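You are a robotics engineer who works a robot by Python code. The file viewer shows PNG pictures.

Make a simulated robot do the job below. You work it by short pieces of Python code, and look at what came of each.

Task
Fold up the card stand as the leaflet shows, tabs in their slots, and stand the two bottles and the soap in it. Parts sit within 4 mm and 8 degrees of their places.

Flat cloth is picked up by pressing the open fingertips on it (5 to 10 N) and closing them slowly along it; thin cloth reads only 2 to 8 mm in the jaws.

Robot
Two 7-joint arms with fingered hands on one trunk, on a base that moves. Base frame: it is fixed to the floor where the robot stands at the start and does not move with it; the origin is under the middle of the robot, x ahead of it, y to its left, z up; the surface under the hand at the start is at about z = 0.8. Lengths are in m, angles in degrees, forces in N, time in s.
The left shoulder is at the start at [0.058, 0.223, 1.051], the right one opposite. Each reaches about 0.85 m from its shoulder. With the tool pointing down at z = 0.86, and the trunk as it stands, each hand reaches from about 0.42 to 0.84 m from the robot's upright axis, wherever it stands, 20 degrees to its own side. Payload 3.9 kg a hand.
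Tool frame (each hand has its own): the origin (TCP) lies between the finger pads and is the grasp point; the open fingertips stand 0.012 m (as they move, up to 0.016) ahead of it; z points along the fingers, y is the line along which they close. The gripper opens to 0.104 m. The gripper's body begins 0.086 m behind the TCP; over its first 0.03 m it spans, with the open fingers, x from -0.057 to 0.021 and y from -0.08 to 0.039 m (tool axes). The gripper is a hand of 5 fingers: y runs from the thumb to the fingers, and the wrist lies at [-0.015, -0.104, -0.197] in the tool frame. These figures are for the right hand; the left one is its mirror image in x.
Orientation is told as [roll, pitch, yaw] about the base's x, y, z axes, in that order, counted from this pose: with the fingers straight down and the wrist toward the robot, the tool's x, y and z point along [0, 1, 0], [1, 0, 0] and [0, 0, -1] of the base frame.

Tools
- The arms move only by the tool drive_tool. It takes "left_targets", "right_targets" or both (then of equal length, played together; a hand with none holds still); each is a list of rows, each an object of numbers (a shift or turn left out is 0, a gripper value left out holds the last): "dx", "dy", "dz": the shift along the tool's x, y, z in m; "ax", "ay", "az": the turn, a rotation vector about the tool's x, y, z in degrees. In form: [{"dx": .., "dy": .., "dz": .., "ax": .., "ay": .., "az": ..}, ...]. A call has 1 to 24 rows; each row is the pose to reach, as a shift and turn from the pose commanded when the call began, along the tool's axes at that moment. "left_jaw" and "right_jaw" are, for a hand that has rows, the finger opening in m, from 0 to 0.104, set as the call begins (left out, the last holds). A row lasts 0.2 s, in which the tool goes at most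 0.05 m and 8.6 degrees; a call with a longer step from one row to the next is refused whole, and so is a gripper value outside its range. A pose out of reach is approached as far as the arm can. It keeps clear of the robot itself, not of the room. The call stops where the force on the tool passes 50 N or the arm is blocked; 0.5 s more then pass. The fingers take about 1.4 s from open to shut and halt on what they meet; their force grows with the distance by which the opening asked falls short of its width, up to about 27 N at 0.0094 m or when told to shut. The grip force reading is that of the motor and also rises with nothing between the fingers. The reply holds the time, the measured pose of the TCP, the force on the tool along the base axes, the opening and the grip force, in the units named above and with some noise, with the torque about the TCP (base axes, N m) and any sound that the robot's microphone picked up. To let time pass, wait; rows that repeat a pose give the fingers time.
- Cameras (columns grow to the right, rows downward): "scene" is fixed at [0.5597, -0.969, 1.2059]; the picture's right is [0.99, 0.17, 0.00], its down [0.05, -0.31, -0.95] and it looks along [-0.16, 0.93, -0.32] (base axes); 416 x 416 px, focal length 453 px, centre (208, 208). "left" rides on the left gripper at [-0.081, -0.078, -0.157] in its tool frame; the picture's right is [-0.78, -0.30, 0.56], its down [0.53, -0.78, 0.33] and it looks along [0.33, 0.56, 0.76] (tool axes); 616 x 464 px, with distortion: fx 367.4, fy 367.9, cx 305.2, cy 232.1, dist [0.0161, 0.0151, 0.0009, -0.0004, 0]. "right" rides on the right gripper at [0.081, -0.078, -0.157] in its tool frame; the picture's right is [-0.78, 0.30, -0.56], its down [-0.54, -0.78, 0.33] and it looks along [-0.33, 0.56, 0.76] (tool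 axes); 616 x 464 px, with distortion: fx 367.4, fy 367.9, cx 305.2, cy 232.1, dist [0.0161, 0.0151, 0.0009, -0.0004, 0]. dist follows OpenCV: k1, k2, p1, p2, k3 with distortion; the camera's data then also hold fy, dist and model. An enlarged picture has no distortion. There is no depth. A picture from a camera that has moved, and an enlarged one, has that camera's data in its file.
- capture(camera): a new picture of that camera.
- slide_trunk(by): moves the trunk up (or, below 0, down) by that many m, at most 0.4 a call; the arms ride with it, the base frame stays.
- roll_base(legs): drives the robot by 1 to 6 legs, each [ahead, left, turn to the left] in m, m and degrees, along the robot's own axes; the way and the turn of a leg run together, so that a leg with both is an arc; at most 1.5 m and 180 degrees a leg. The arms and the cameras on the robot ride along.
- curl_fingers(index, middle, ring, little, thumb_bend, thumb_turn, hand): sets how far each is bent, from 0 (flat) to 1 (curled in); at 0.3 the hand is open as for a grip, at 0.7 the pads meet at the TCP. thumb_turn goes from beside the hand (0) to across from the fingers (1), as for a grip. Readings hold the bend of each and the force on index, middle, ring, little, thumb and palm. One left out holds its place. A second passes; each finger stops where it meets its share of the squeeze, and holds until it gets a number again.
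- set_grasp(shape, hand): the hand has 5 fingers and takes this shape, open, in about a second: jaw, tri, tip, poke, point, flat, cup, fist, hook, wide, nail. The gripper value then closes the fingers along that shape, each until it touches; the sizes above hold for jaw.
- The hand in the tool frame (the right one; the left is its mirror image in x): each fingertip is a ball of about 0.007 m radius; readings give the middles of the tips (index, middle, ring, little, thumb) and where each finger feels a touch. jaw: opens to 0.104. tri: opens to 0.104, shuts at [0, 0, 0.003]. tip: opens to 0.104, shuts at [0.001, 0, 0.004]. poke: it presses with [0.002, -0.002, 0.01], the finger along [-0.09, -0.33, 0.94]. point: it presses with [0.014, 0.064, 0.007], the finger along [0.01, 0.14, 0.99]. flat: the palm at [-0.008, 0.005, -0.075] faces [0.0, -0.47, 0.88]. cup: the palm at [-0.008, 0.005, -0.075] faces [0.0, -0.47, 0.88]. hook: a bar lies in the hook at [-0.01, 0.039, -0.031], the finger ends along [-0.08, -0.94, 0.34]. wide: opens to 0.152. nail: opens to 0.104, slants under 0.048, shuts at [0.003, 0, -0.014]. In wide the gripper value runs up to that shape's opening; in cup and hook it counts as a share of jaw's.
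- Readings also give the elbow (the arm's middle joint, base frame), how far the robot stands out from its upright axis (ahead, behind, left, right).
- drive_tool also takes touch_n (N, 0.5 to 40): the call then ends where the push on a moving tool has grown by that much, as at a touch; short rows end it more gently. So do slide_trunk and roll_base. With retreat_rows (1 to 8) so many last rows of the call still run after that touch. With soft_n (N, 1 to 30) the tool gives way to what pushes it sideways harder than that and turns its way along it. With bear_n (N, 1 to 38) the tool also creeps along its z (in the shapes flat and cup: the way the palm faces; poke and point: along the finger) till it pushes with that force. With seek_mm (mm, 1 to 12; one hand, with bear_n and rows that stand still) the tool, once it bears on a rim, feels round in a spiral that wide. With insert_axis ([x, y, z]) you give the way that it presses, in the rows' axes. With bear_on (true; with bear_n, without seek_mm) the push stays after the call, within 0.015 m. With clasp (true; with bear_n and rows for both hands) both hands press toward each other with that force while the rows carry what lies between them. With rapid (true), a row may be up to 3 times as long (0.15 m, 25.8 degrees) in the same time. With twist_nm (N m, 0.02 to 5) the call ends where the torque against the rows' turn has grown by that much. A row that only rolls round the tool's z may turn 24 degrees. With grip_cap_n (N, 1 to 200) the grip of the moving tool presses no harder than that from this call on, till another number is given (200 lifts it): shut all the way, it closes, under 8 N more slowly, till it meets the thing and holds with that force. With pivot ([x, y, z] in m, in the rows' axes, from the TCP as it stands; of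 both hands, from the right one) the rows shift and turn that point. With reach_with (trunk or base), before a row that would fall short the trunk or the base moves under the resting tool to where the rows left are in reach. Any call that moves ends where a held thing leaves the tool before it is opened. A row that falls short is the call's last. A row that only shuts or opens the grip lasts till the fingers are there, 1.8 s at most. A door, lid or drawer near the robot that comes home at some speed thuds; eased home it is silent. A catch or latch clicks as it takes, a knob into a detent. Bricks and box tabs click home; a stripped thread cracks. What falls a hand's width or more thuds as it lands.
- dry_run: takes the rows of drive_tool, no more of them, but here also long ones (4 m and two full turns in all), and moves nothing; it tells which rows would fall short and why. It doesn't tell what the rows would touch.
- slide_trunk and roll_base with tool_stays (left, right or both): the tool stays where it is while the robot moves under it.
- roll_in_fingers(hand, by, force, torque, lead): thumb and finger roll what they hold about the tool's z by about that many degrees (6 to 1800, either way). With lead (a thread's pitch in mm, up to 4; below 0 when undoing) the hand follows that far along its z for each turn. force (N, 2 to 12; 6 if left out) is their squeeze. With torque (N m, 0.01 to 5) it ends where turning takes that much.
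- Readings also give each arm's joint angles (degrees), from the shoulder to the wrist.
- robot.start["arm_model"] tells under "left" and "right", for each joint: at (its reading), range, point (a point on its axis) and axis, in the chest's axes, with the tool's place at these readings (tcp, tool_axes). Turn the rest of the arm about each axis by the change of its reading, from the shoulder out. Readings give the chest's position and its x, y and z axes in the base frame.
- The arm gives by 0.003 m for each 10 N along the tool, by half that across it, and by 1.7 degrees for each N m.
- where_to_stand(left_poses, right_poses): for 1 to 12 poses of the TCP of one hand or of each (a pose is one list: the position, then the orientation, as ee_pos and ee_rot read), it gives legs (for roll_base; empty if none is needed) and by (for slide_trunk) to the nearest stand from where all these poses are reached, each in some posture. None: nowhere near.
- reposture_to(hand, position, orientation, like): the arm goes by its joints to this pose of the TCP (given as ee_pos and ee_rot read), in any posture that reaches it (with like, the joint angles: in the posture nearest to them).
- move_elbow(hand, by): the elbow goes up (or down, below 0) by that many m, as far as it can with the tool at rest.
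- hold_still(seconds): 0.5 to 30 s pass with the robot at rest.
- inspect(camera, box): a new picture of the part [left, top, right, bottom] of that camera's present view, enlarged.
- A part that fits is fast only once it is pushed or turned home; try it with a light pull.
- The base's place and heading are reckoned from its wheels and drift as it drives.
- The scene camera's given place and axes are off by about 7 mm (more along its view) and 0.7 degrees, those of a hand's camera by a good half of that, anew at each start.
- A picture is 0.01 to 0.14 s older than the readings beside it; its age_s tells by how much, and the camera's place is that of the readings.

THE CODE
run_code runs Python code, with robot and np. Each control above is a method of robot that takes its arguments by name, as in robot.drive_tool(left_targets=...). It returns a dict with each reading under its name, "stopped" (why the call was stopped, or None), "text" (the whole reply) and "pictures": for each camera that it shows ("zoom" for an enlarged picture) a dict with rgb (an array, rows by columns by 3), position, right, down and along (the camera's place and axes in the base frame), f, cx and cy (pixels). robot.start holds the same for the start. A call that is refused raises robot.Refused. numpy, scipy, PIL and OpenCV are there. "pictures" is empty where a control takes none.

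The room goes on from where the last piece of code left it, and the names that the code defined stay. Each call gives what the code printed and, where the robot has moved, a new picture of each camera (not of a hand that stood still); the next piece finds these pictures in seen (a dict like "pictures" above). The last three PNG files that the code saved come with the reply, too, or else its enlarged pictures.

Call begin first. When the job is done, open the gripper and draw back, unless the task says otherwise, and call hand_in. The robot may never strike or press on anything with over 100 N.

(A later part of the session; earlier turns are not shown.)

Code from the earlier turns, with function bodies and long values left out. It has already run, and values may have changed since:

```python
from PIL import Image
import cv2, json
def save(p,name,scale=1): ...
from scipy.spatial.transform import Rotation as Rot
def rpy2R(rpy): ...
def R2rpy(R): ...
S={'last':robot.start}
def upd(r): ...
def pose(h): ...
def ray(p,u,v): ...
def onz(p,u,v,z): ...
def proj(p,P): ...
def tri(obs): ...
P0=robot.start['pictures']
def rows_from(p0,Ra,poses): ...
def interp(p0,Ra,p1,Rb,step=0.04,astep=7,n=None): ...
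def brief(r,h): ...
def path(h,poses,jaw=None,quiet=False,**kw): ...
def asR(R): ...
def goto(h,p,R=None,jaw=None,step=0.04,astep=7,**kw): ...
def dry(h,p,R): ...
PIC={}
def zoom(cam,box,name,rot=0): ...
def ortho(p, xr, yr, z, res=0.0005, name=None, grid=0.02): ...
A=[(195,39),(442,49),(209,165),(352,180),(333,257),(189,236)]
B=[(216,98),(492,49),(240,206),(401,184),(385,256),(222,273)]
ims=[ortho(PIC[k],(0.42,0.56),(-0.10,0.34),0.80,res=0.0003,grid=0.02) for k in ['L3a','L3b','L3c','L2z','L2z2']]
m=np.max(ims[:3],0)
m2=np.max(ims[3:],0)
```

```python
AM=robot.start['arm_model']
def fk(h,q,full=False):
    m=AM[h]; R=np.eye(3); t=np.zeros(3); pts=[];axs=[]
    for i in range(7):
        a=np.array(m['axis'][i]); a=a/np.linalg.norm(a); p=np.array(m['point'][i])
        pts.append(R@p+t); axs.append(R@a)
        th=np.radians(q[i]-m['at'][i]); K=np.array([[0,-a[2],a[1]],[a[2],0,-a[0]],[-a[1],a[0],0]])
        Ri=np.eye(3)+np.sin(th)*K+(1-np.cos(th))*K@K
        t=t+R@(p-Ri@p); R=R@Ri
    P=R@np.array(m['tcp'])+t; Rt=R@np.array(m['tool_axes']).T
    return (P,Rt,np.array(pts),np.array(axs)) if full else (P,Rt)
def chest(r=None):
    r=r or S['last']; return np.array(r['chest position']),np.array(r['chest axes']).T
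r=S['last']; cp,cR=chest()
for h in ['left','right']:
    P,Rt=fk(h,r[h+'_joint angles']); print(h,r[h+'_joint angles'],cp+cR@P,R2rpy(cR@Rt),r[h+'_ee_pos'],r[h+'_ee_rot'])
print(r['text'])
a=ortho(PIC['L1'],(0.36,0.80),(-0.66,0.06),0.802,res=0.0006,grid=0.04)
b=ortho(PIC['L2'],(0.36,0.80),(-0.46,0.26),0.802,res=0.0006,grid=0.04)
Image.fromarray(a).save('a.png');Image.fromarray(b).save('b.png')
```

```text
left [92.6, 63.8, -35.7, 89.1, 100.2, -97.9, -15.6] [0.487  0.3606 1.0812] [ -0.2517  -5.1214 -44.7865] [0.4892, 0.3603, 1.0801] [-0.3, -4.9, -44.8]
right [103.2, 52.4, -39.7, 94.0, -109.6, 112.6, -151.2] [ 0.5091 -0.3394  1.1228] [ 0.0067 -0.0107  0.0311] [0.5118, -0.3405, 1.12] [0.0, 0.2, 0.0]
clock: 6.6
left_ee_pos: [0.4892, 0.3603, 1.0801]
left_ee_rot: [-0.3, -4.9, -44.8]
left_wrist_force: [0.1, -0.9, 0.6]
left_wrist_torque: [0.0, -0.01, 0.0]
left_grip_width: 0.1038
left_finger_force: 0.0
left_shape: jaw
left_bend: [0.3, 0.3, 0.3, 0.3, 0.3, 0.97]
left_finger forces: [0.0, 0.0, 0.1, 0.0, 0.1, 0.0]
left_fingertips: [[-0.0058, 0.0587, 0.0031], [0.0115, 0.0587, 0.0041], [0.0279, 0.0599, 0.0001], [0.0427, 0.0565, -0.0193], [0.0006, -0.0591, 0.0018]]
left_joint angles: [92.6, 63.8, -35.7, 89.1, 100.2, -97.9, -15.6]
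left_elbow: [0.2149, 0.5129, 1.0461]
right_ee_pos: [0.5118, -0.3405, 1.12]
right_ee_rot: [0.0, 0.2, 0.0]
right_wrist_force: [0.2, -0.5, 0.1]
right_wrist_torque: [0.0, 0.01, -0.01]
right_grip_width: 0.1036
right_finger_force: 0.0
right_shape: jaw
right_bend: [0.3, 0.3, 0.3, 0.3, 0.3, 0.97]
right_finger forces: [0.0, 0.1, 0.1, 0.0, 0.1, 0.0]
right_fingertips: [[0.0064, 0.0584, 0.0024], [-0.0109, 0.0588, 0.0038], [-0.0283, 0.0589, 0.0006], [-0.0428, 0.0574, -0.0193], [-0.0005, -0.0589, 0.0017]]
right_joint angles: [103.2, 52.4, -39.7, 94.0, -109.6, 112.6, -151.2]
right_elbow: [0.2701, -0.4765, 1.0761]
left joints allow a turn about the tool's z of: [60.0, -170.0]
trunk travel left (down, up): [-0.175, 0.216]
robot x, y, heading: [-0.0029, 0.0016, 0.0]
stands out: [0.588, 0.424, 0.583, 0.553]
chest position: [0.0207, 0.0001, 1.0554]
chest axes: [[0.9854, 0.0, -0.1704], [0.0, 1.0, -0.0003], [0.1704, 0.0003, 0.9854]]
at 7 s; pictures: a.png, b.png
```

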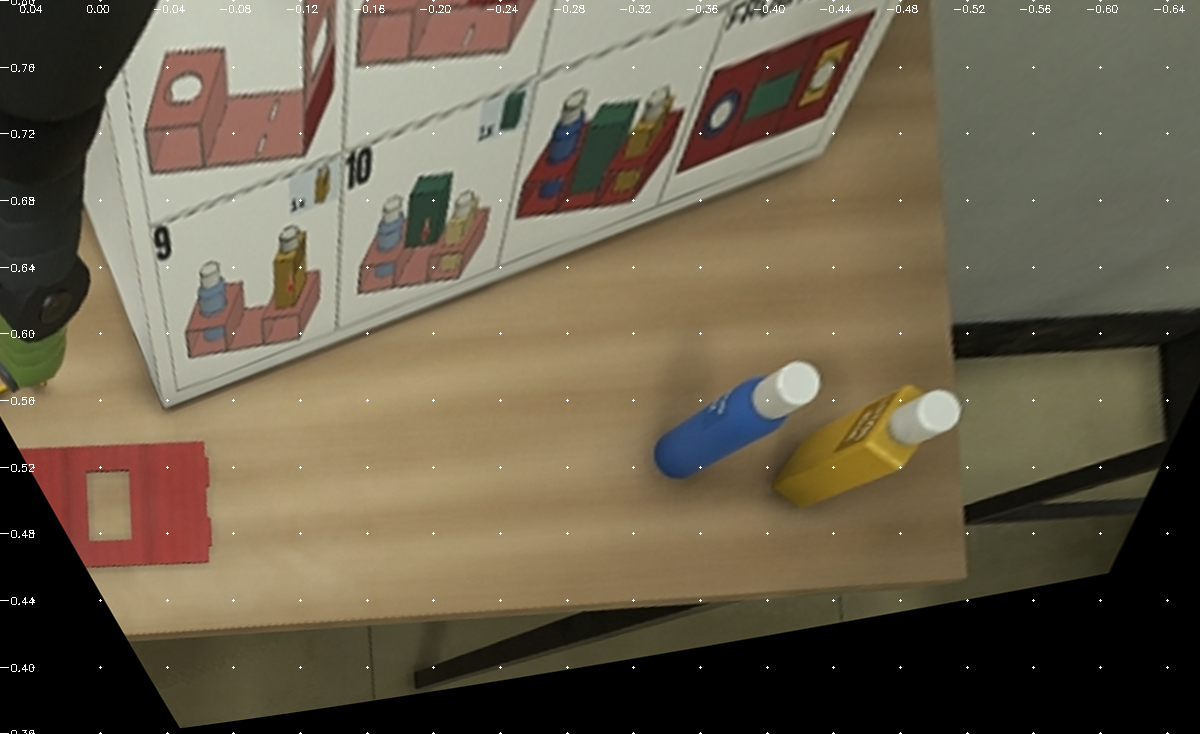

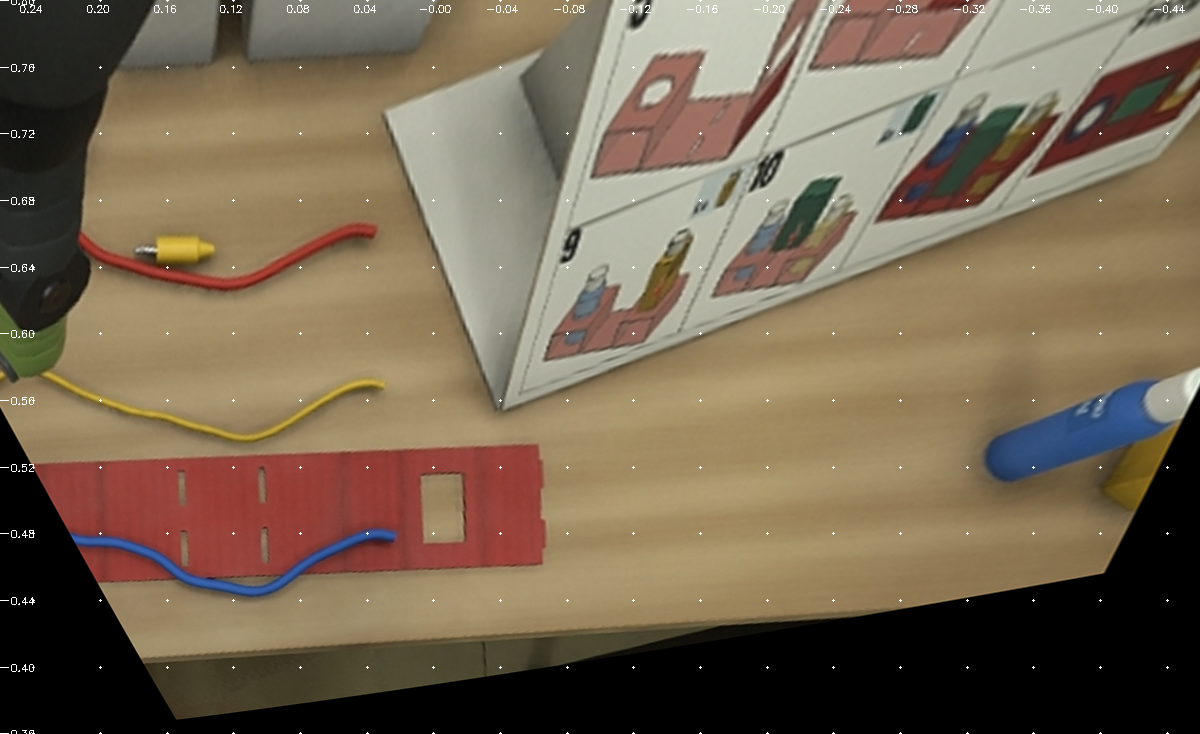

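```python
def lim(h): return np.array(AM[h]['range'],float)
def ik(h,P,Rt,q0,it=60,center=0.0):
    L=lim(h); q=np.array(q0,float); mid=L.mean(1); half=(L[:,1]-L[:,0])/2
    for k in range(it):
        p,R,pts,axs=fk(h,q,True)
        e=np.r_[P-p,0.3*Rot.from_matrix(Rt@R.T).as_rotvec()]
        J=np.vstack([np.cross(axs,p-pts).T,0.3*axs.T])
        if np.linalg.norm(e)<2e-4 and (k>1 or center==0): return q,True
        free=np.ones(7,bool)
        for rep in range(3):
            Jf=J*free
            Jp=Jf.T@np.linalg.inv(Jf@Jf.T+1e-4*np.eye(6))
            dq=Jp@e
            if center and k<2:
                u=(q-mid)/half; dq+=(np.eye(7)-Jp@Jf)@(-center*u**5*free)*free
            qn=q+np.degrees(dq)
            bad=((qn<L[:,0])|(qn>L[:,1]))&free
            if not bad.any(): break
            free&=~bad
        d=np.degrees(dq); m=np.abs(d).max()
        if m>20: d*=20/m
        q=np.clip(q+d,L[:,0],L[:,1])
    return q,False
def sols(h,P,Rt,n=30,seed=0):
    rg=np.random.default_rng(seed); L=lim(h); out=[]
    for i in range(n):
        q,ok=ik(h,P,Rt,rg.uniform(L[:,0]*0.9,L[:,1]*0.9))
        if ok and all(np.abs(q-o).max()>15 for o in out): out.append(q)
    return out
def Rx(a): return Rot.from_euler('x',a,degrees=True).as_matrix()
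def Ry(a): return Rot.from_euler('y',a,degrees=True).as_matrix()
def Rz(a): return Rot.from_euler('z',a,degrees=True).as_matrix()
LW,LT,LI=0.036,0.048,0.035
def chain(a1,a2,a3,s=0.018):
    # planar point on the last panel: u outward along the card from crease 1, w up
    t=np.radians(np.cumsum([a1,a2,a3])); l=np.array([LW,LT,s])
    return (l*np.cos(t)).sum(),(l*np.sin(t)).sum(),a1+a2+a3
seq=[(a,0,0) for a in range(0,91,10)]+[(90,a,0) for a in range(10,61,10)]+[(90,60,a) for a in range(10,91,10)]+[(90,a,90) for a in (70,80,90)]
def track(h,side,opt,X,Y,dz=0.0,n=24):
    res=[]
    T=[]
    for a in seq:
        u,w,th=chain(*a)
        P=np.array([X,Y+side*u,0.802+w-dz]); R=Rx(side*th+opt)@rpy2R([0,-90,0])
        T.append((cR.T@(P-cp),cR.T@R))
    for q in sols(h,*T[0],n=n):
        qs=[q]
        for t in T[1:]:
            qn,ok=ik(h,*t,qs[-1],it=25,center=0.15)
            if not ok or np.abs(qn-qs[-1]).max()>35: break
            qs.append(qn)
        res.append((len(qs),qs))
    res.sort(key=lambda x:-x[0]); return res
import time
t0=time.time()
for X,Y in [(0.65,0.1),(0.75,0.1),(0.65,0.3),(0.7,-0.1)]:
  for side in (1,-1):
    for opt in (0,180):
        res=track('left',side,opt,X,Y,n=14)
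        print(X,Y,side,opt,len(seq),[r[0] for r in res], (np.round(res[0][1][0]),np.round(res[0][1][-1])) if res else '')
print(time.time()-t0)
```

```text
0.65 0.1 1 0 28 [28, 7] (array([  29.,   20.,  -33.,   74., -129.,  -51.,  150.]), array([  97.,  -11., -139.,   70., -147.,  105.,   48.]))
0.65 0.1 1 180 28 [10] (array([  33.,   11.,  -16.,  104.,    1.,  -72., -161.]), array([  81.,   13.,  -95.,   87.,  -14., -113., -170.]))
0.65 0.1 -1 0 28 [19] (array([  43.,    2.,  -60.,   59., -109.,  -67.,  129.]), array([ 36., -22.,   4., 106., -18., -78., 170.]))
0.65 0.1 -1 180 28 [28] (array([ 110.,   -0., -131.,   87., -140.,   59.,  119.]), array([ 32.,  -3., -30.,  83., -76., -69., 165.]))
0.75 0.1 1 0 28 [28, 28, 28] (array([ 51., -14.,  43.,  39., -52.,  59.,  16.]), array([  85.,  -16., -135.,   32., -155.,   83.,   33.]))
0.75 0.1 1 180 28 [14, 13] (array([  49.,   10.,  -21.,   78.,    5.,  -62., -160.]), array([  93.,  -12., -147.,   44.,   15.,  -94., -171.]))
0.75 0.1 -1 0 28 [] 
0.75 0.1 -1 180 28 [26, 21] (array([  89.,    3., -100.,   59., -149.,   56.,   82.]), array([ 53.,   0., -43.,  52., -76., -69., 172.]))
0.65 0.3 1 0 28 [28, 28, 28] (array([ 33.,   4.,  36.,  61., -44.,  54.,  42.]), array([ 102.,   17., -145.,   91., -162.,  100.,   55.]))
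0.65 0.3 1 180 28 [3, 3] (array([  30.,   37.,   -5.,   96., -149.,   59.,    9.]), array([  42.,   52.,  -33.,  101., -160.,   61.,   26.]))
0.65 0.3 -1 0 28 [28, 15] (array([  36.,   27.,  -50.,   74., -112.,  -60.,  143.]), array([  73.,  -12.,   92.,   81.,   22., -109.,  168.]))
0.65 0.3 -1 180 28 [25] (array([  33.,   10.,  -16.,  104.,    0.,  -72., -161.]), array([  33.,  -22.,   36.,   89.,  151.,  -12., -117.]))
0.7 -0.1 1 0 28 [19] (array([  50.,   -4.,  -56.,   41., -115.,  -66.,  139.]), array([ 93., -22., -98.,  42.,  37., -64., -99.]))
0.7 -0.1 1 180 28 [8, 8] (array([  45.,  -16.,  -24.,   75.,  -23.,  -66., -151.]), array([  76.,  -23.,  -72.,   39.,  -23.,  -93., -162.]))
0.7 -0.1 -1 0 28 [] 
0.7 -0.1 -1 180 28 [] 
11.428824424743652
at 7 s; pictures: none, as the robot has not moved
```

```python
r=goto('right',[0.49,-0.10,0.95],[0,0,0],jaw=0.03)
print(r['right_joint angles'],r['right_fingertips'],r['right_bend'])
def jaw(h,w,n=2,**kw):
    r=upd(robot.drive_tool(**{h+'_targets':[{}]*n,h+'_jaw':w},**kw)); return r
for sh in ['tri','tip','nail']:
    r=upd(robot.set_grasp(shape=sh,hand='right'))
    for w in (0.07,0.03,0.0):
        r=jaw('right',w); print(sh,w,r['right_grip_width'],r['right_fingertips'],r['right_bend'],r['right_finger_force'])
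```

```text
right t=9.4 stop None pos [0.4901, -0.1003, 0.9516] rot [0.0, -0.1, -0.1] F [-0.6, -0.9, -0.4] w 0.0296 gf 0.1 ff [0.0, 0.0, 0.0, 0.0, 0.1, 0.0]
[97.7, 35.8, -68.5, 118.9, -119.1, 101.2, -105.8] [[0.0057, 0.0213, 0.0044], [-0.0112, 0.0221, 0.0044], [-0.0265, 0.0236, -0.0004], [-0.0424, 0.0244, -0.0126], [-0.0001, -0.0226, 0.0037]] [0.58, 0.59, 0.58, 0.59, 0.59, 1.0]
tri 0.07 0.072 [[0.0084, 0.0425, 0.0048], [-0.0096, 0.0421, 0.0042], [-0.0257, -0.008, -0.0557], [-0.0372, -0.009, -0.0619], [0.0002, -0.0421, 0.0027]] [0.43, 0.43, 0.95, 0.96, 0.42, 0.99] 0.0
tri 0.03 0.0299 [[0.0095, 0.0213, 0.0039], [-0.009, 0.0206, 0.0032], [-0.0257, -0.008, -0.0557], [-0.0356, -0.0078, -0.0626], [-0.0005, -0.0214, 0.0026]] [0.59, 0.59, 0.95, 0.96, 0.59, 1.0] 0.1
tri 0.0 0.0 [[0.0074, 0.0022, 0.0046], [-0.0098, 0.0012, 0.0019], [-0.0249, -0.0066, -0.0589], [-0.036, -0.0072, -0.0647], [-0.0004, -0.0006, 0.0004]] [0.71, 0.72, 0.97, 0.98, 0.73, 1.0] 26.9
tip 0.07 0.0685 [[-0.0004, 0.0408, 0.0042], [-0.009, -0.0045, -0.047], [-0.0249, -0.0079, -0.056], [-0.036, -0.0082, -0.062], [0.0008, -0.0427, 0.0025]] [0.43, 0.93, 0.95, 0.96, 0.43, 1.0] 0.0
tip 0.03 0.0305 [[0.0003, 0.021, 0.0038], [-0.009, -0.0045, -0.047], [-0.0249, -0.0064, -0.0549], [-0.0368, -0.0081, -0.0627], [0.0002, -0.0231, 0.0034]] [0.59, 0.93, 0.95, 0.96, 0.58, 1.0] 0.0
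tip 0.0 0.0 [[0.0041, 0.0016, 0.0032], [-0.0083, -0.0041, -0.0514], [-0.0245, -0.0068, -0.059], [-0.0356, -0.0085, -0.0647], [-0.0022, -0.0058, 0.0031]] [0.71, 0.95, 0.98, 0.98, 0.7, 1.0] 26.2
nail 0.07 0.0706 [[0.0001, 0.0416, 0.0031], [-0.0093, -0.004, -0.0469], [-0.0245, -0.0075, -0.0554], [-0.0366, -0.0085, -0.0622], [-0.0005, -0.0436, 0.0017]] [0.44, 0.93, 0.95, 0.96, 0.45, 1.0] 0.0
nail 0.03 0.0295 [[0.0021, 0.0217, -0.0142], [-0.0093, -0.004, -0.0469], [-0.0244, -0.0074, -0.0557], [-0.0373, -0.0082, -0.0621], [0.0013, -0.023, -0.0147]] [0.7, 0.93, 0.95, 0.96, 0.5, 1.0] 0.0
nail 0.0 0.0001 [[0.0038, 0.0035, -0.0121], [-0.0095, -0.0039, -0.049], [-0.0241, -0.0073, -0.0573], [-0.0363, -0.007, -0.0633], [0.0022, -0.0065, -0.0154]] [0.76, 0.94, 0.96, 0.97, 0.51, 1.0] 27.0
at 28 s; pictures: scene, right
```

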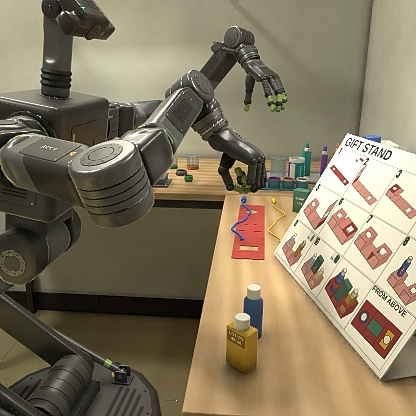

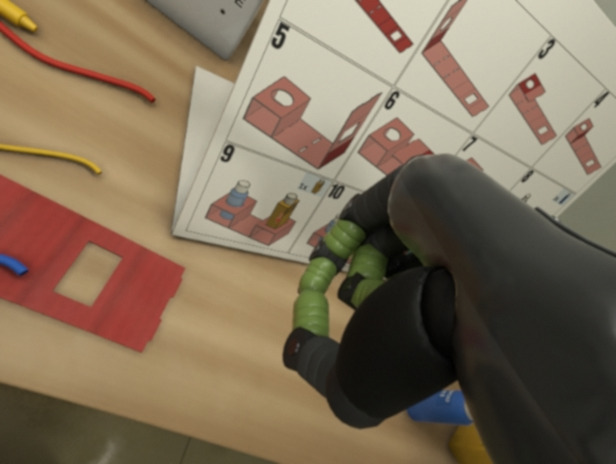

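```python
def zoom_at(cam,P,half,name,rot=0):
    p=robot.capture(camera=cam)['pictures'][cam]
    u,v=proj(p,P)[0]; H,W=p['rgb'].shape[:2]
    hx=half*W/H; u=np.clip(u,hx,W-hx); v=np.clip(v,half,H-half)
    return zoom(cam,[u-hx,v-half,u+hx,v+half],name,rot)
def arr(z): return np.asarray(z['rgb']).astype('uint8')
ims=[]
r=jaw('right',0.02); ims.append(arr(zoom_at('scene',pose('right')[0]+[0,0,0.03],38,'t.png')))
r=upd(robot.set_grasp(shape='tri',hand='right')); r=jaw('right',0.01); ims.append(arr(zoom_at('scene',pose('right')[0]+[0,0,0.03],38,'t.png')))
r=jaw('right',0.03); ims.append(arr(zoom_at('scene',pose('right')[0]+[0,0,0.03],38,'t.png')))
Image.fromarray(np.hstack(ims)).save('a.png')
r=goto('right',[0.49,-0.10,0.83],[0,0,0])
r=goto('right',[0.49,-0.10,0.805],[0,0,0],step=0.002,touch_n=2)
print(r['text'])
```

```text
right t=34.9 stop None pos [0.4908, -0.1007, 0.8285] rot [-0.1, 0.0, -0.1] F [0.5, 0.5, 0.6] w 0.0282 gf 0.0 ff [0.1, 0.0, 0.1, 0.0, 0.0, 0.0]
right t=37.6 stop stopped in row 11 (right hand): the force on the tool changed by as much as was asked; the commanded pose now lies on the row's line, as far along as the tool got pos [0.4889, -0.0994, 0.8119] rot [0.0, 0.0, -0.1] F [-0.3, 0.7, 0.2] w 0.0284 gf 0.0 ff [0.1, 0.1, 0.1, 0.0, 0.3, 0.0]
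clock: 37.6
left_ee_pos: [0.4887, 0.36, 1.0783]
left_ee_rot: [-0.4, -4.9, -44.9]
left_wrist_force: [-0.2, 0.5, -0.5]
left_wrist_torque: [0.0, 0.0, -0.02]
left_grip_width: 0.1038
left_finger_force: 0.1
left_shape: jaw
left_bend: [0.3, 0.3, 0.3, 0.3, 0.3, 0.97]
left_finger forces: [0.0, 0.1, 0.1, 0.0, 0.0, 0.0]
left_fingertips: [[-0.0058, 0.0587, 0.0031], [0.0115, 0.0587, 0.0041], [0.0279, 0.0599, 0.0001], [0.0427, 0.0565, -0.0193], [0.0006, -0.0591, 0.0018]]
left_joint angles: [92.5, 64.2, -36.9, 89.3, 100.6, -97.0, -15.8]
left_elbow: [0.211, 0.5131, 1.049]
right_ee_pos: [0.4889, -0.0994, 0.8119]
right_ee_rot: [0.0, 0.0, -0.1]
right_wrist_force: [-0.3, 0.7, 0.2]
right_wrist_torque: [-0.01, -0.03, 0.02]
right_grip_width: 0.0284
right_finger_force: 0.0
right_shape: tri
right_bend: [0.58, 0.59, 0.95, 0.96, 0.59, 1.0]
right_finger forces: [0.1, 0.1, 0.1, 0.0, 0.3, 0.0]
right_fingertips: [[0.0092, 0.0222, 0.004], [-0.0085, 0.0223, 0.0043], [-0.0253, -0.0071, -0.0556], [-0.036, -0.0084, -0.0624], [0.0001, -0.0229, 0.0028]]
right_joint angles: [83.3, 38.2, -79.9, 121.1, -137.6, 89.9, -100.9]
right_elbow: [0.3192, -0.4101, 0.9812]
right joints allow a turn about the tool's z of: [290.0, -50.0]
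trunk travel left (down, up): [-0.176, 0.215]
robot x, y, heading: [-0.0029, 0.0016, 0.0]
stands out: [0.57, 0.423, 0.585, 0.476]
chest position: [0.0203, -0.0002, 1.0588]
chest axes: [[0.986, -0.0002, -0.1667], [0.0, 1.0, -0.0011], [0.1667, 0.0011, 0.986]]
stopped in row 11 (right hand): the force on the tool changed by as much as was asked; the commanded pose now lies on the row's line, as far along as the tool got
at 38 s; pictures: scene, right, t.png, a.png
```

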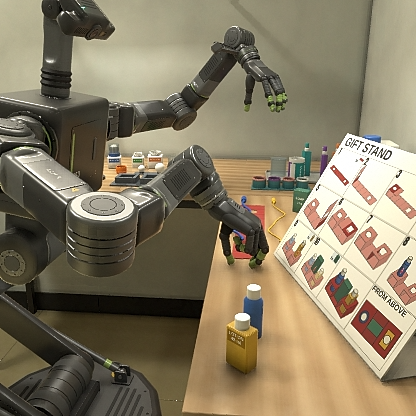

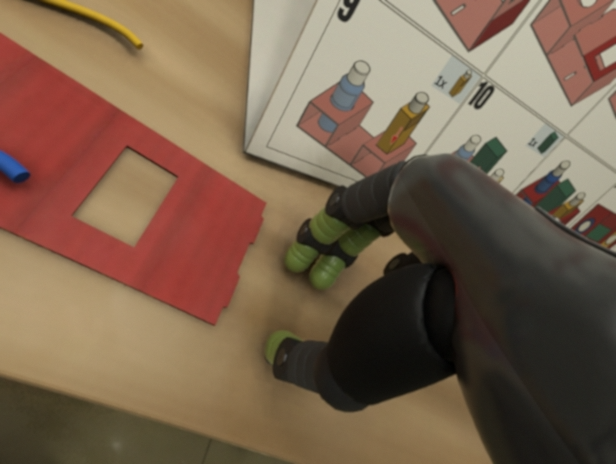

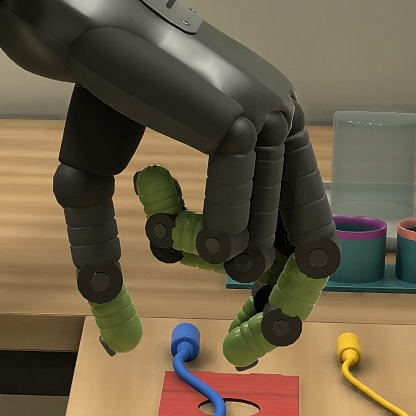

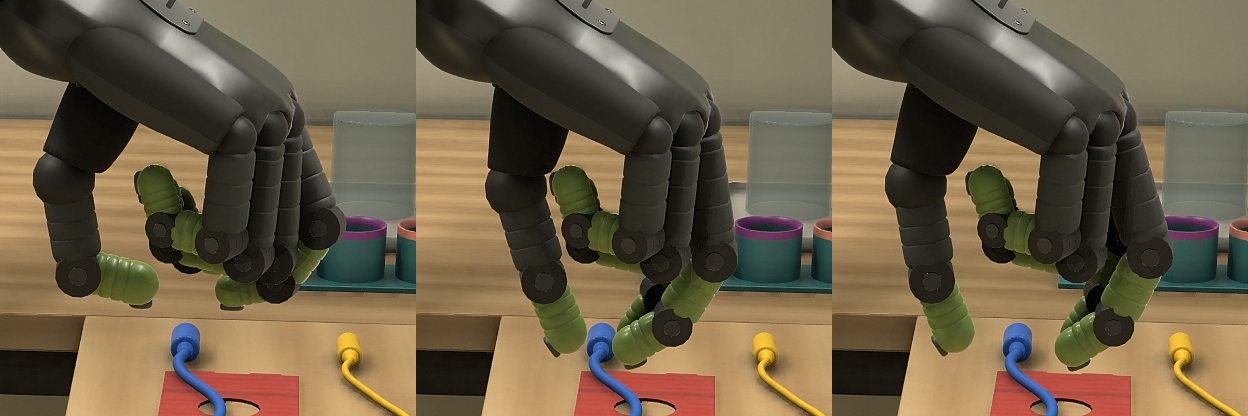

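```python
def bear(h,f,n=4,**kw):
    r=upd(robot.drive_tool(**{h+'_targets':[{}]*n},bear_n=f,**kw)); brief(r,h); return r
r=bear('right',3,6); print(r['right_fingertips'])
r=goto('right',[0.49,-0.10,0.83],[0,0,0])
r=goto('right',[0.497,-0.047,0.83],[0,1,2.5])
r=goto('right',[0.497,-0.047,0.816],[0,1,2.5],step=0.005)
r=bear('right',3,8)
PIC['R1']=robot.capture(camera='right')['pictures']['right']
PIC['L4']=zoom('left',[420,20,616,420],'a.png')
```

```text
right t=39.0 stop None pos [0.4884, -0.0994, 0.8118] rot [0.0, 0.0, -0.1] F [0.6, 0.2, 2.9] w 0.0285 gf 0.1 ff [0.0, 0.0, 0.1, 0.1, 2.3, 0.0]
[[0.0092, 0.0222, 0.004], [-0.0085, 0.0223, 0.0043], [-0.0253, -0.0071, -0.0556], [-0.036, -0.0084, -0.0624], [0.0001, -0.0229, 0.0028]]
right t=39.7 stop None pos [0.4899, -0.1003, 0.8296] rot [0.0, 0.0, 0.5] F [-0.1, 0.4, -0.2] w 0.0285 gf 0.0 ff [0.0, 0.0, 0.0, 0.0, 0.1, 0.0]
right t=40.6 stop None pos [0.4979, -0.0475, 0.83] rot [-0.1, 1.0, 2.2] F [1.0, 0.1, 0.0] w 0.0286 gf 0.0 ff [0.0, 0.0, 0.0, 0.0, 0.0, 0.0]
right t=41.6 stop None pos [0.4973, -0.0464, 0.8156] rot [-0.1, 1.1, 2.7] F [0.4, 0.3, 0.1] w 0.0286 gf 0.0 ff [0.0, 0.0, 0.0, 0.1, 0.1, 0.0]
right t=43.5 stop None pos [0.4968, -0.0461, 0.8143] rot [0.0, 0.8, 2.8] F [0.4, 0.5, 2.6] w 0.0298 gf 0.1 ff [1.8, 0.7, 0.1, 0.0, 0.1, 0.1]
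at 44 s; pictures: scene, right, a.png
```

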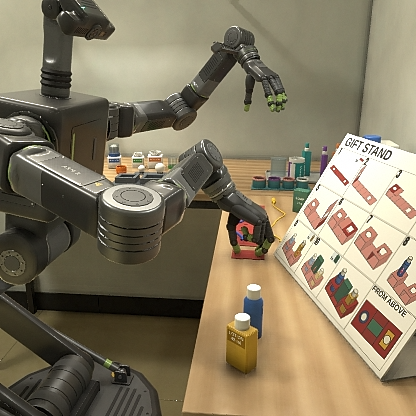

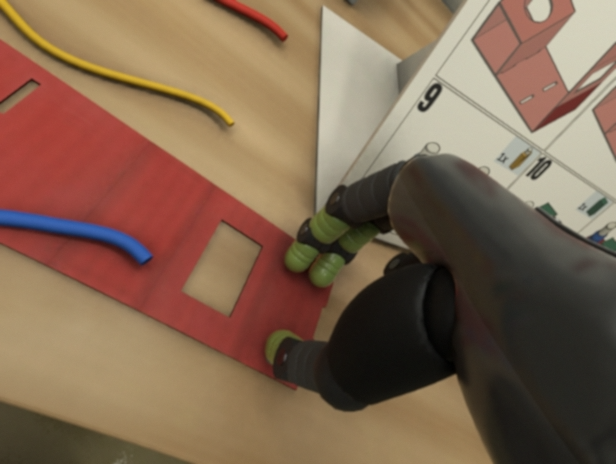

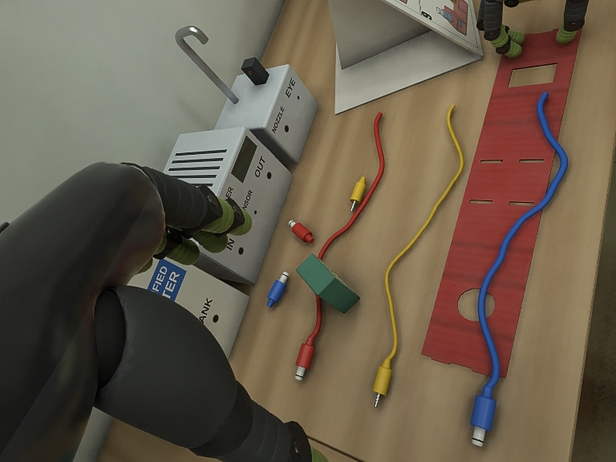

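```python
PIC['L4f']=robot.capture(camera='left')['pictures']['left']
p0,Ra=pose('right')
r=goto('right',p0+[0.0008,-0.02,0],rpy2R([0,0,2.5]),step=0.003,bear_n=3)
PIC['L5']=robot.capture(camera='left')['pictures']['left']
a=ortho(PIC['L4f'],(0.39,0.60),(-0.14,0.42),0.802,grid=0.02)
b=ortho(PIC['L5'],(0.39,0.60),(-0.14,0.42),0.802,grid=0.02)
Image.fromarray(np.vstack([a,b])).save('a.png')
```

```text
right t=45.5 stop None pos [0.4978, -0.0656, 0.8149] rot [0.1, 0.3, 2.3] F [-1.3, 1.2, 3.8] w 0.0295 gf 0.0 ff [0.4, 0.3, 0.1, 0.0, 2.2, 0.0]
at 45 s; pictures: scene, right, a.png
```

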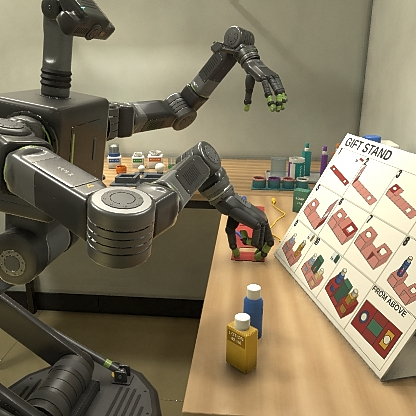

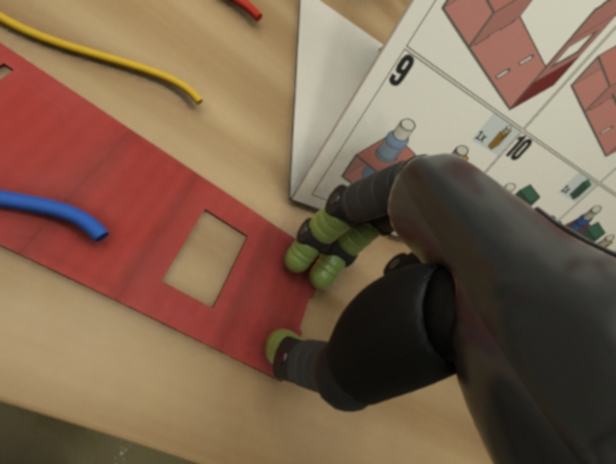

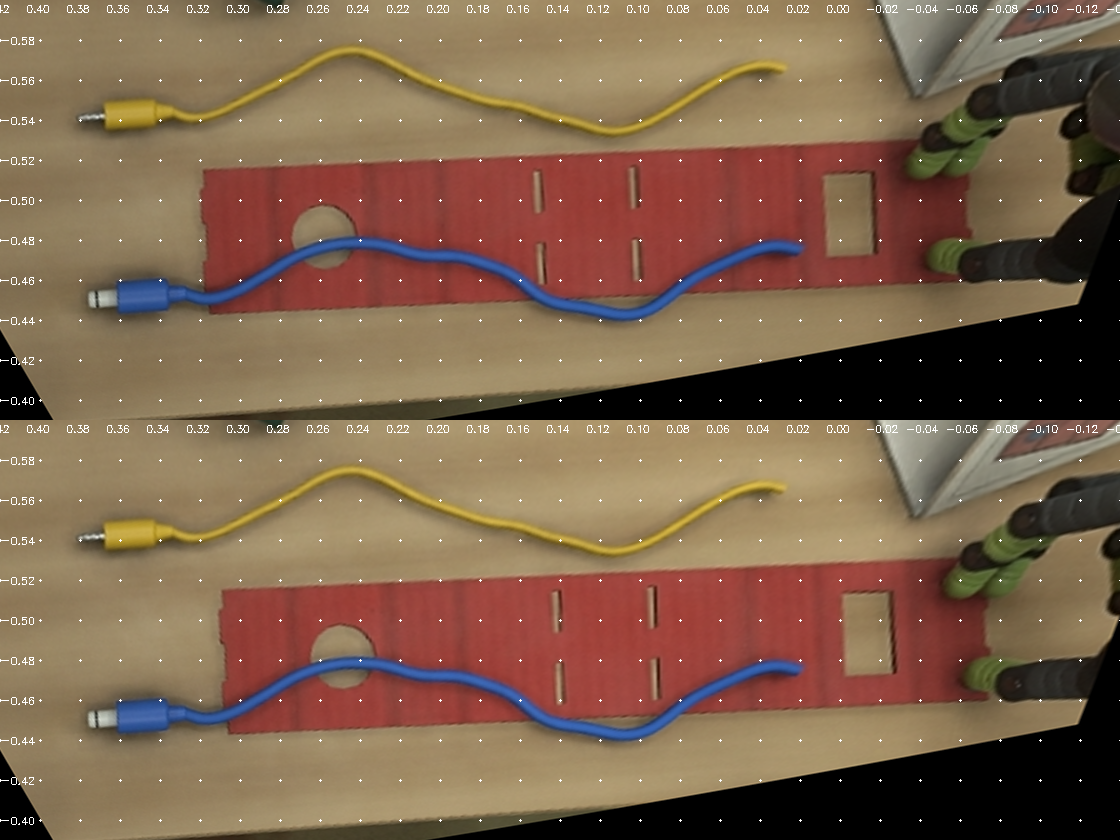

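```python
p0,Ra=pose('right')
r=goto('right',p0+[0,0,0.025],Ra)
r=upd(robot.set_grasp(shape='tip',hand='right')); r=jaw('right',0.008); print(r['right_fingertips'])
r=goto('right',[0.495,-0.015,0.835],[0,-1,2.5])
r=goto('right',[0.495,-0.015,0.815],[0,-1,2.5],step=0.005)
r=bear('right',1.5,6)
z=zoom('left',[500,20,616,130],'a.png')
```

```text
right t=46.1 stop None pos [0.4969, -0.0679, 0.8378] rot [0.0, 0.2, 2.3] F [-1.0, 0.3, 1.0] w 0.0305 gf 0.0 ff [0.0, 0.0, 0.0, 0.0, 0.0, 0.0]
[[0.0008, 0.0092, 0.0044], [-0.0095, -0.0034, -0.0466], [-0.0246, -0.0071, -0.0564], [-0.0366, -0.0079, -0.0626], [0.0003, -0.0128, 0.0028]]
right t=50.5 stop None pos [0.4951, -0.014, 0.8343] rot [0.1, -1.1, 2.3] F [0.1, -0.5, 0.0] w 0.0088 gf 0.1 ff [0.1, 0.1, 0.0, 0.1, 0.0, 0.1]
right t=51.7 stop None pos [0.4942, -0.0153, 0.8158] rot [0.1, -1.0, 2.8] F [0.1, -0.4, 0.6] w 0.0088 gf 0.1 ff [0.0, 0.0, 0.0, 0.0, 0.0, 0.0]
right t=53.1 stop None pos [0.4948, -0.0158, 0.8124] rot [0.1, -1.0, 2.8] F [0.0, -0.4, 0.6] w 0.0088 gf 0.1 ff [0.0, 0.0, 0.1, 0.0, 0.6, 0.0]
at 53 s; pictures: scene, right, a.png
```

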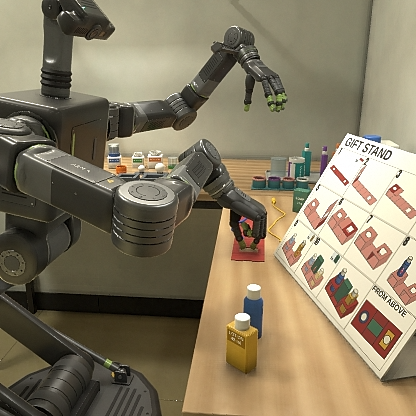

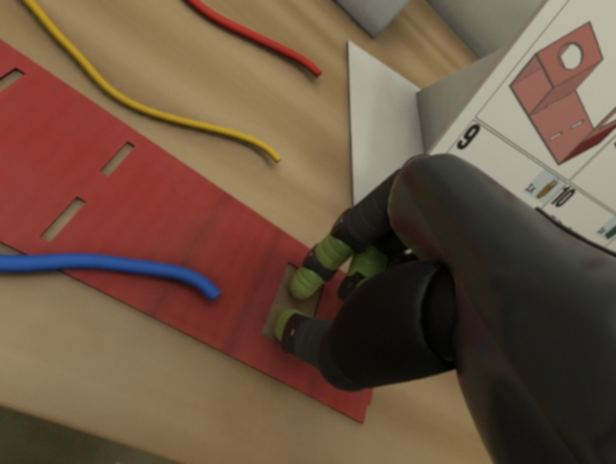

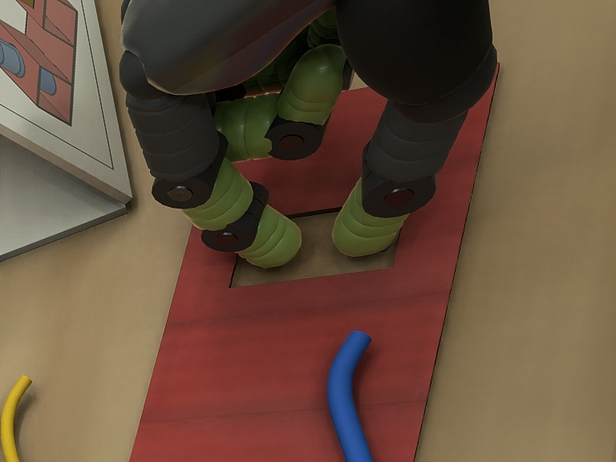

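```python
p0,Ra=pose('right')
r=goto('right',p0+[0.0,-0.06,0],rpy2R([0,-1,2.5]),step=0.004,bear_n=1.5)
PIC['L6']=robot.capture(camera='left')['pictures']['left']
b=ortho(PIC['L6'],(0.39,0.60),(-0.14,0.42),0.802,grid=0.02,name='a.png')
```

```text
right t=56.7 stop None pos [0.4952, -0.0742, 0.8123] rot [0.0, -0.9, 2.4] F [0.7, 0.0, 2.6] w 0.0087 gf 0.0 ff [0.3, 0.1, 0.1, 0.0, 2.2, 0.0]
at 57 s; pictures: scene, right, a.png
```

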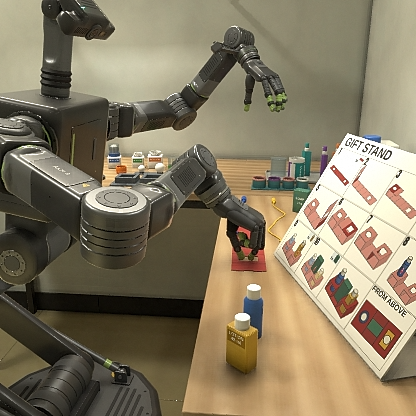

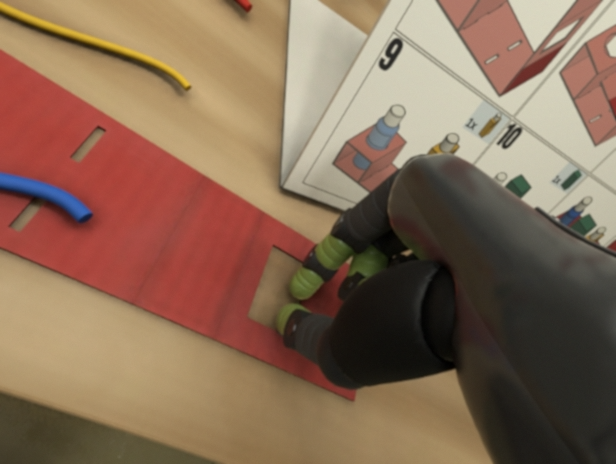

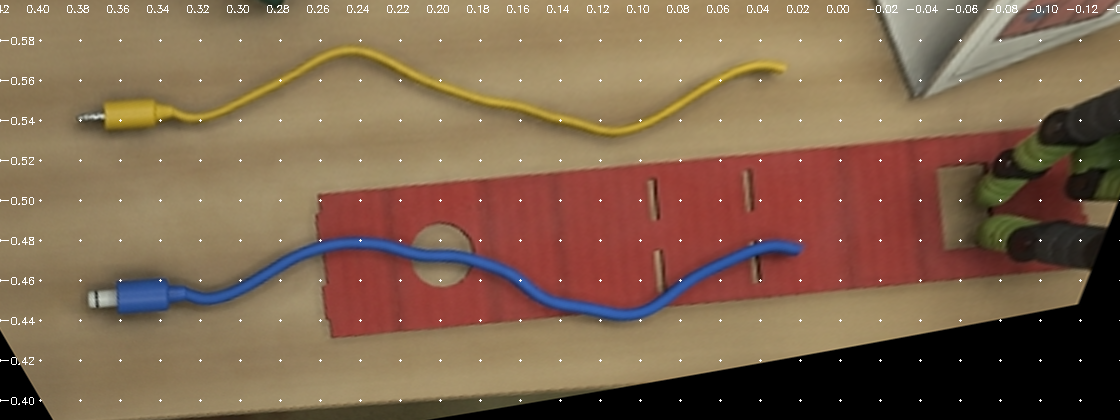

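```python
r=goto('left',[0.49,0.20,1.08],[0,-5,-45])
p0,Ra=pose('right')
r=goto('right',[0.470,-0.16,p0[2]],rpy2R([0,-1,3]),step=0.004,bear_n=1.5)
p0,Ra=pose('right')
r=goto('right',[0.462,-0.245,p0[2]],rpy2R([0,-1,3]),step=0.004,bear_n=1.5)
PIC['L7']=robot.capture(camera='left')['pictures']['left']
b=ortho(PIC['L7'],(0.38,0.60),(-0.42,0.16),0.802,grid=0.02,name='a.png')
```

```text
left t=58.1 stop None pos [0.4916, 0.1984, 1.0796] rot [0.1, -5.0, -44.8] F [-0.2, -0.1, -0.3] w 0.1038 gf 0.1 ff [0.0, 0.0, 0.1, 0.0, 0.0, 0.1]
right t=63.3 stop None pos [0.4719, -0.1616, 0.813] rot [-0.3, -0.9, 2.8] F [-0.1, -0.1, 1.6] w 0.0086 gf 0.1 ff [0.0, 0.0, 0.0, 0.0, 1.1, 0.1]
right t=68.0 stop None pos [0.4603, -0.2452, 0.8124] rot [0.3, -1.1, 3.4] F [0.5, 0.2, 0.1] w 0.0089 gf 0.1 ff [0.0, 0.1, 0.0, 0.0, 0.0, 0.0]
at 68 s; pictures: scene, right, left, a.png
```

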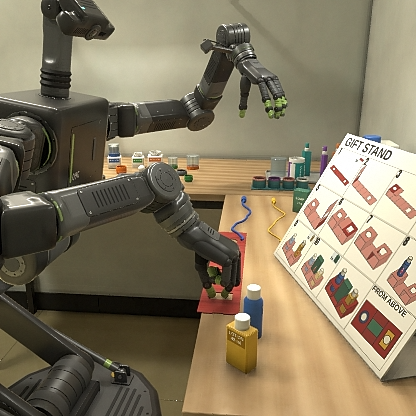

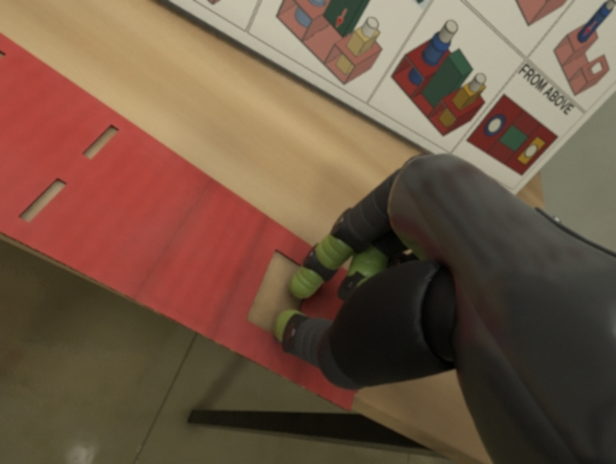

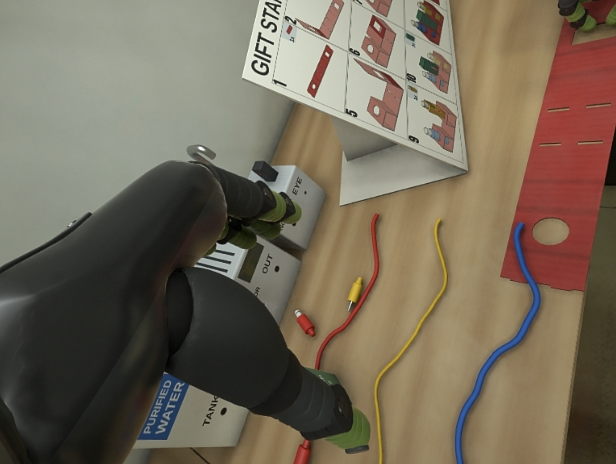

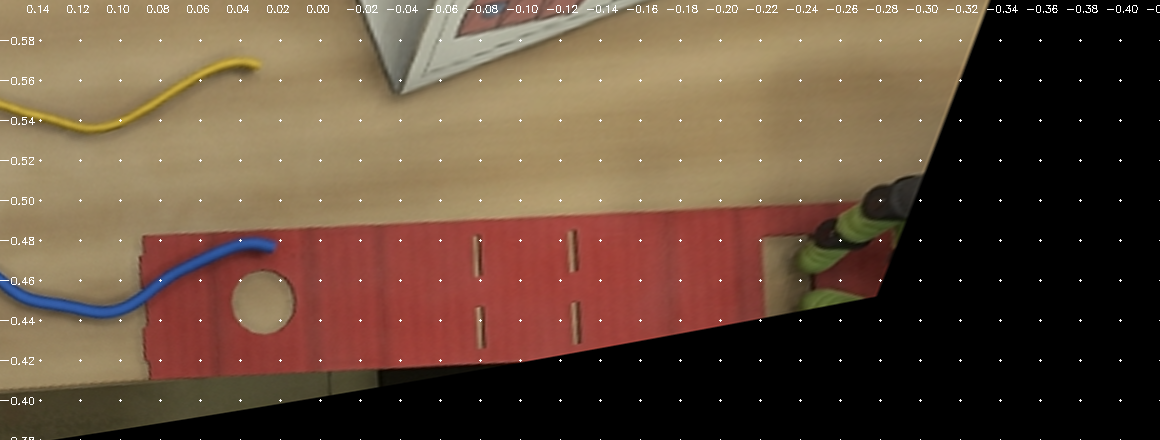

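```python
p0,Ra=pose('right')
r=goto('right',p0+[0,0.004,0.012],Ra)
r=goto('right',p0+[0,0.008,0.015],[-30,-1,3])
r=goto('right',p0+[0,0.008,0.002],[-30,-1,3],step=0.005)
def dn(h): 
    return [float(v) for v in pose(h)[1].T@np.array([0,0,-1.])]
r=bear('right',1.5,6,insert_axis=dn('right'))
p0,Ra=pose('right')
r=goto('right',[0.457,-0.285,p0[2]],rpy2R([-30,-1,4.5]),step=0.004,bear_n=1.5,insert_axis=dn('right'))
r=goto('left',[0.49,0.08,1.08],[0,-5,-45])
PIC['L8']=robot.capture(camera='left')['pictures']['left']
b=ortho(PIC['L8'],(0.38,0.60),(-0.46,0.12),0.802,grid=0.02,name='a.png')
```

```text
right t=69.3 stop None pos [0.4614, -0.2406, 0.8244] rot [0.3, -1.1, 3.3] F [0.1, -0.4, -0.3] w 0.008 gf 0.1 ff [0.0, 0.1, 0.0, 0.0, 0.0, 0.0]
right t=70.8 stop None pos [0.4592, -0.2356, 0.8286] rot [-30.2, -1.2, 3.0] F [0.9, 0.1, -0.4] w 0.008 gf 0.0 ff [0.0, 0.1, 0.1, 0.1, 0.0, 0.0]
right t=71.9 stop None pos [0.4612, -0.2377, 0.8117] rot [-30.1, -0.9, 2.8] F [-0.4, -0.3, 0.9] w 0.008 gf 0.0 ff [0.0, 0.0, 0.0, 0.0, 0.6, 0.0]
right t=73.3 stop None pos [0.4612, -0.2373, 0.8113] rot [-30.1, -0.9, 2.8] F [0.4, 0.6, 2.0] w 0.0088 gf 0.1 ff [0.6, 0.0, 0.1, 0.0, 1.7, 0.1]
right t=76.1 stop None pos [0.4557, -0.2863, 0.8129] rot [-29.9, -0.8, 4.4] F [0.5, 0.0, 0.9] w 0.0083 gf 0.1 ff [0.2, 0.0, 0.0, 0.0, 0.3, 0.0]
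left t=78.0 stop None pos [0.4909, 0.0804, 1.08] rot [0.3, -4.7, -45.1] F [-0.2, -0.1, -0.7] w 0.1038 gf 0.0 ff [0.1, 0.1, 0.0, 0.0, 0.1, 0.1]
at 78 s; pictures: scene, right, left, a.png
```

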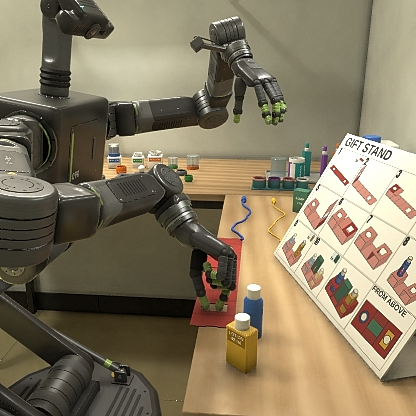

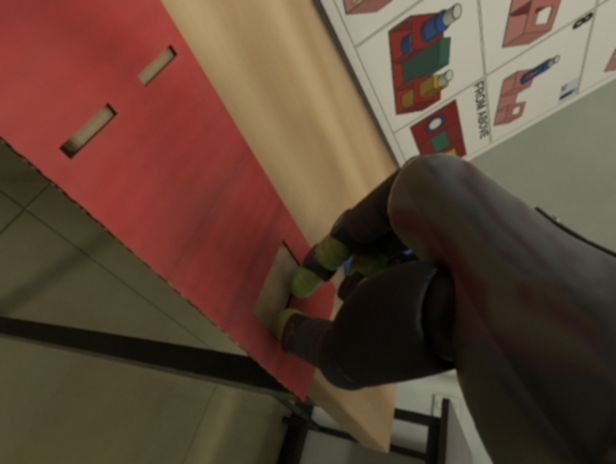

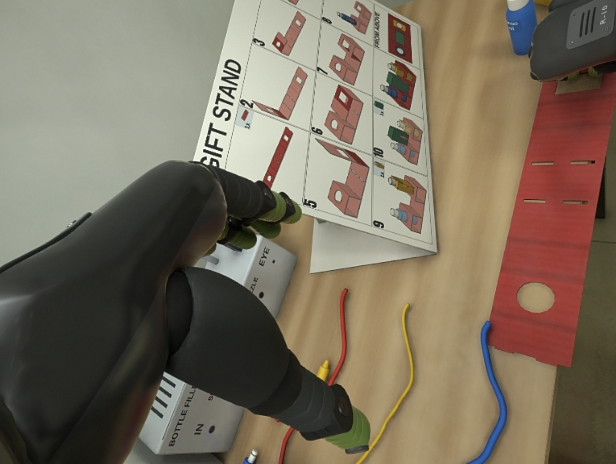

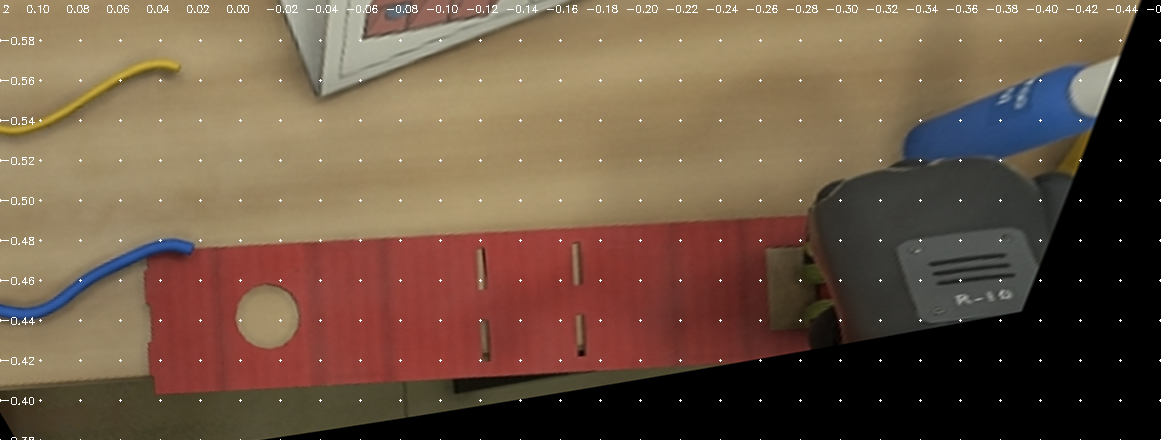

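```python
p0,Ra=pose('right')
r=goto('right',[0.4525,-0.325,p0[2]],rpy2R([-30,-1,5.5]),step=0.003,bear_n=1.5,insert_axis=dn('right'))
p0,Ra=pose('right')
r=goto('right',p0+[0,0.004,0.01],Ra,step=0.005)
r=goto('right',p0+[0,0.02,0.10],Ra)
r=goto('right',[0.46,-0.33,1.02],[0,0,0])
r=goto('left',[0.47,0.02,1.08],[0,-5,-45])
PIC['L9']=robot.capture(camera='left')['pictures']['left']
b=ortho(PIC['L9'],(0.38,0.60),(-0.46,0.12),0.802,grid=0.02,name='a.png')
```

```text
right t=81.2 stop None pos [0.455, -0.3239, 0.8123] rot [-29.8, -1.1, 5.8] F [-0.3, 0.9, 2.7] w 0.0051 gf 0.1 ff [1.8, 0.0, 0.1, 0.0, 1.3, 0.1]
right t=82.1 stop None pos [0.4529, -0.321, 0.821] rot [-29.9, -1.0, 5.9] F [-0.3, -0.2, -0.2] w 0.008 gf 0.1 ff [0.0, 0.1, 0.0, 0.0, 0.0, 0.0]
right t=83.2 stop None pos [0.4552, -0.3043, 0.9135] rot [-29.8, -1.1, 5.4] F [0.5, 0.5, 1.1] w 0.008 gf 0.1 ff [0.0, 0.1, 0.0, 0.0, 0.1, 0.0]
right t=84.7 stop None pos [0.4599, -0.3298, 1.0185] rot [0.4, -0.3, 0.3] F [-0.2, 0.3, -1.1] w 0.008 gf 0.0 ff [0.1, 0.0, 0.0, 0.1, 0.0, 0.0]
left t=85.7 stop None pos [0.469, 0.0202, 1.0808] rot [0.0, -4.9, -45.1] F [0.1, 0.0, 0.4] w 0.1038 gf 0.0 ff [0.0, 0.0, 0.1, 0.0, 0.1, 0.1]
at 86 s; pictures: scene, right, left, a.png
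```

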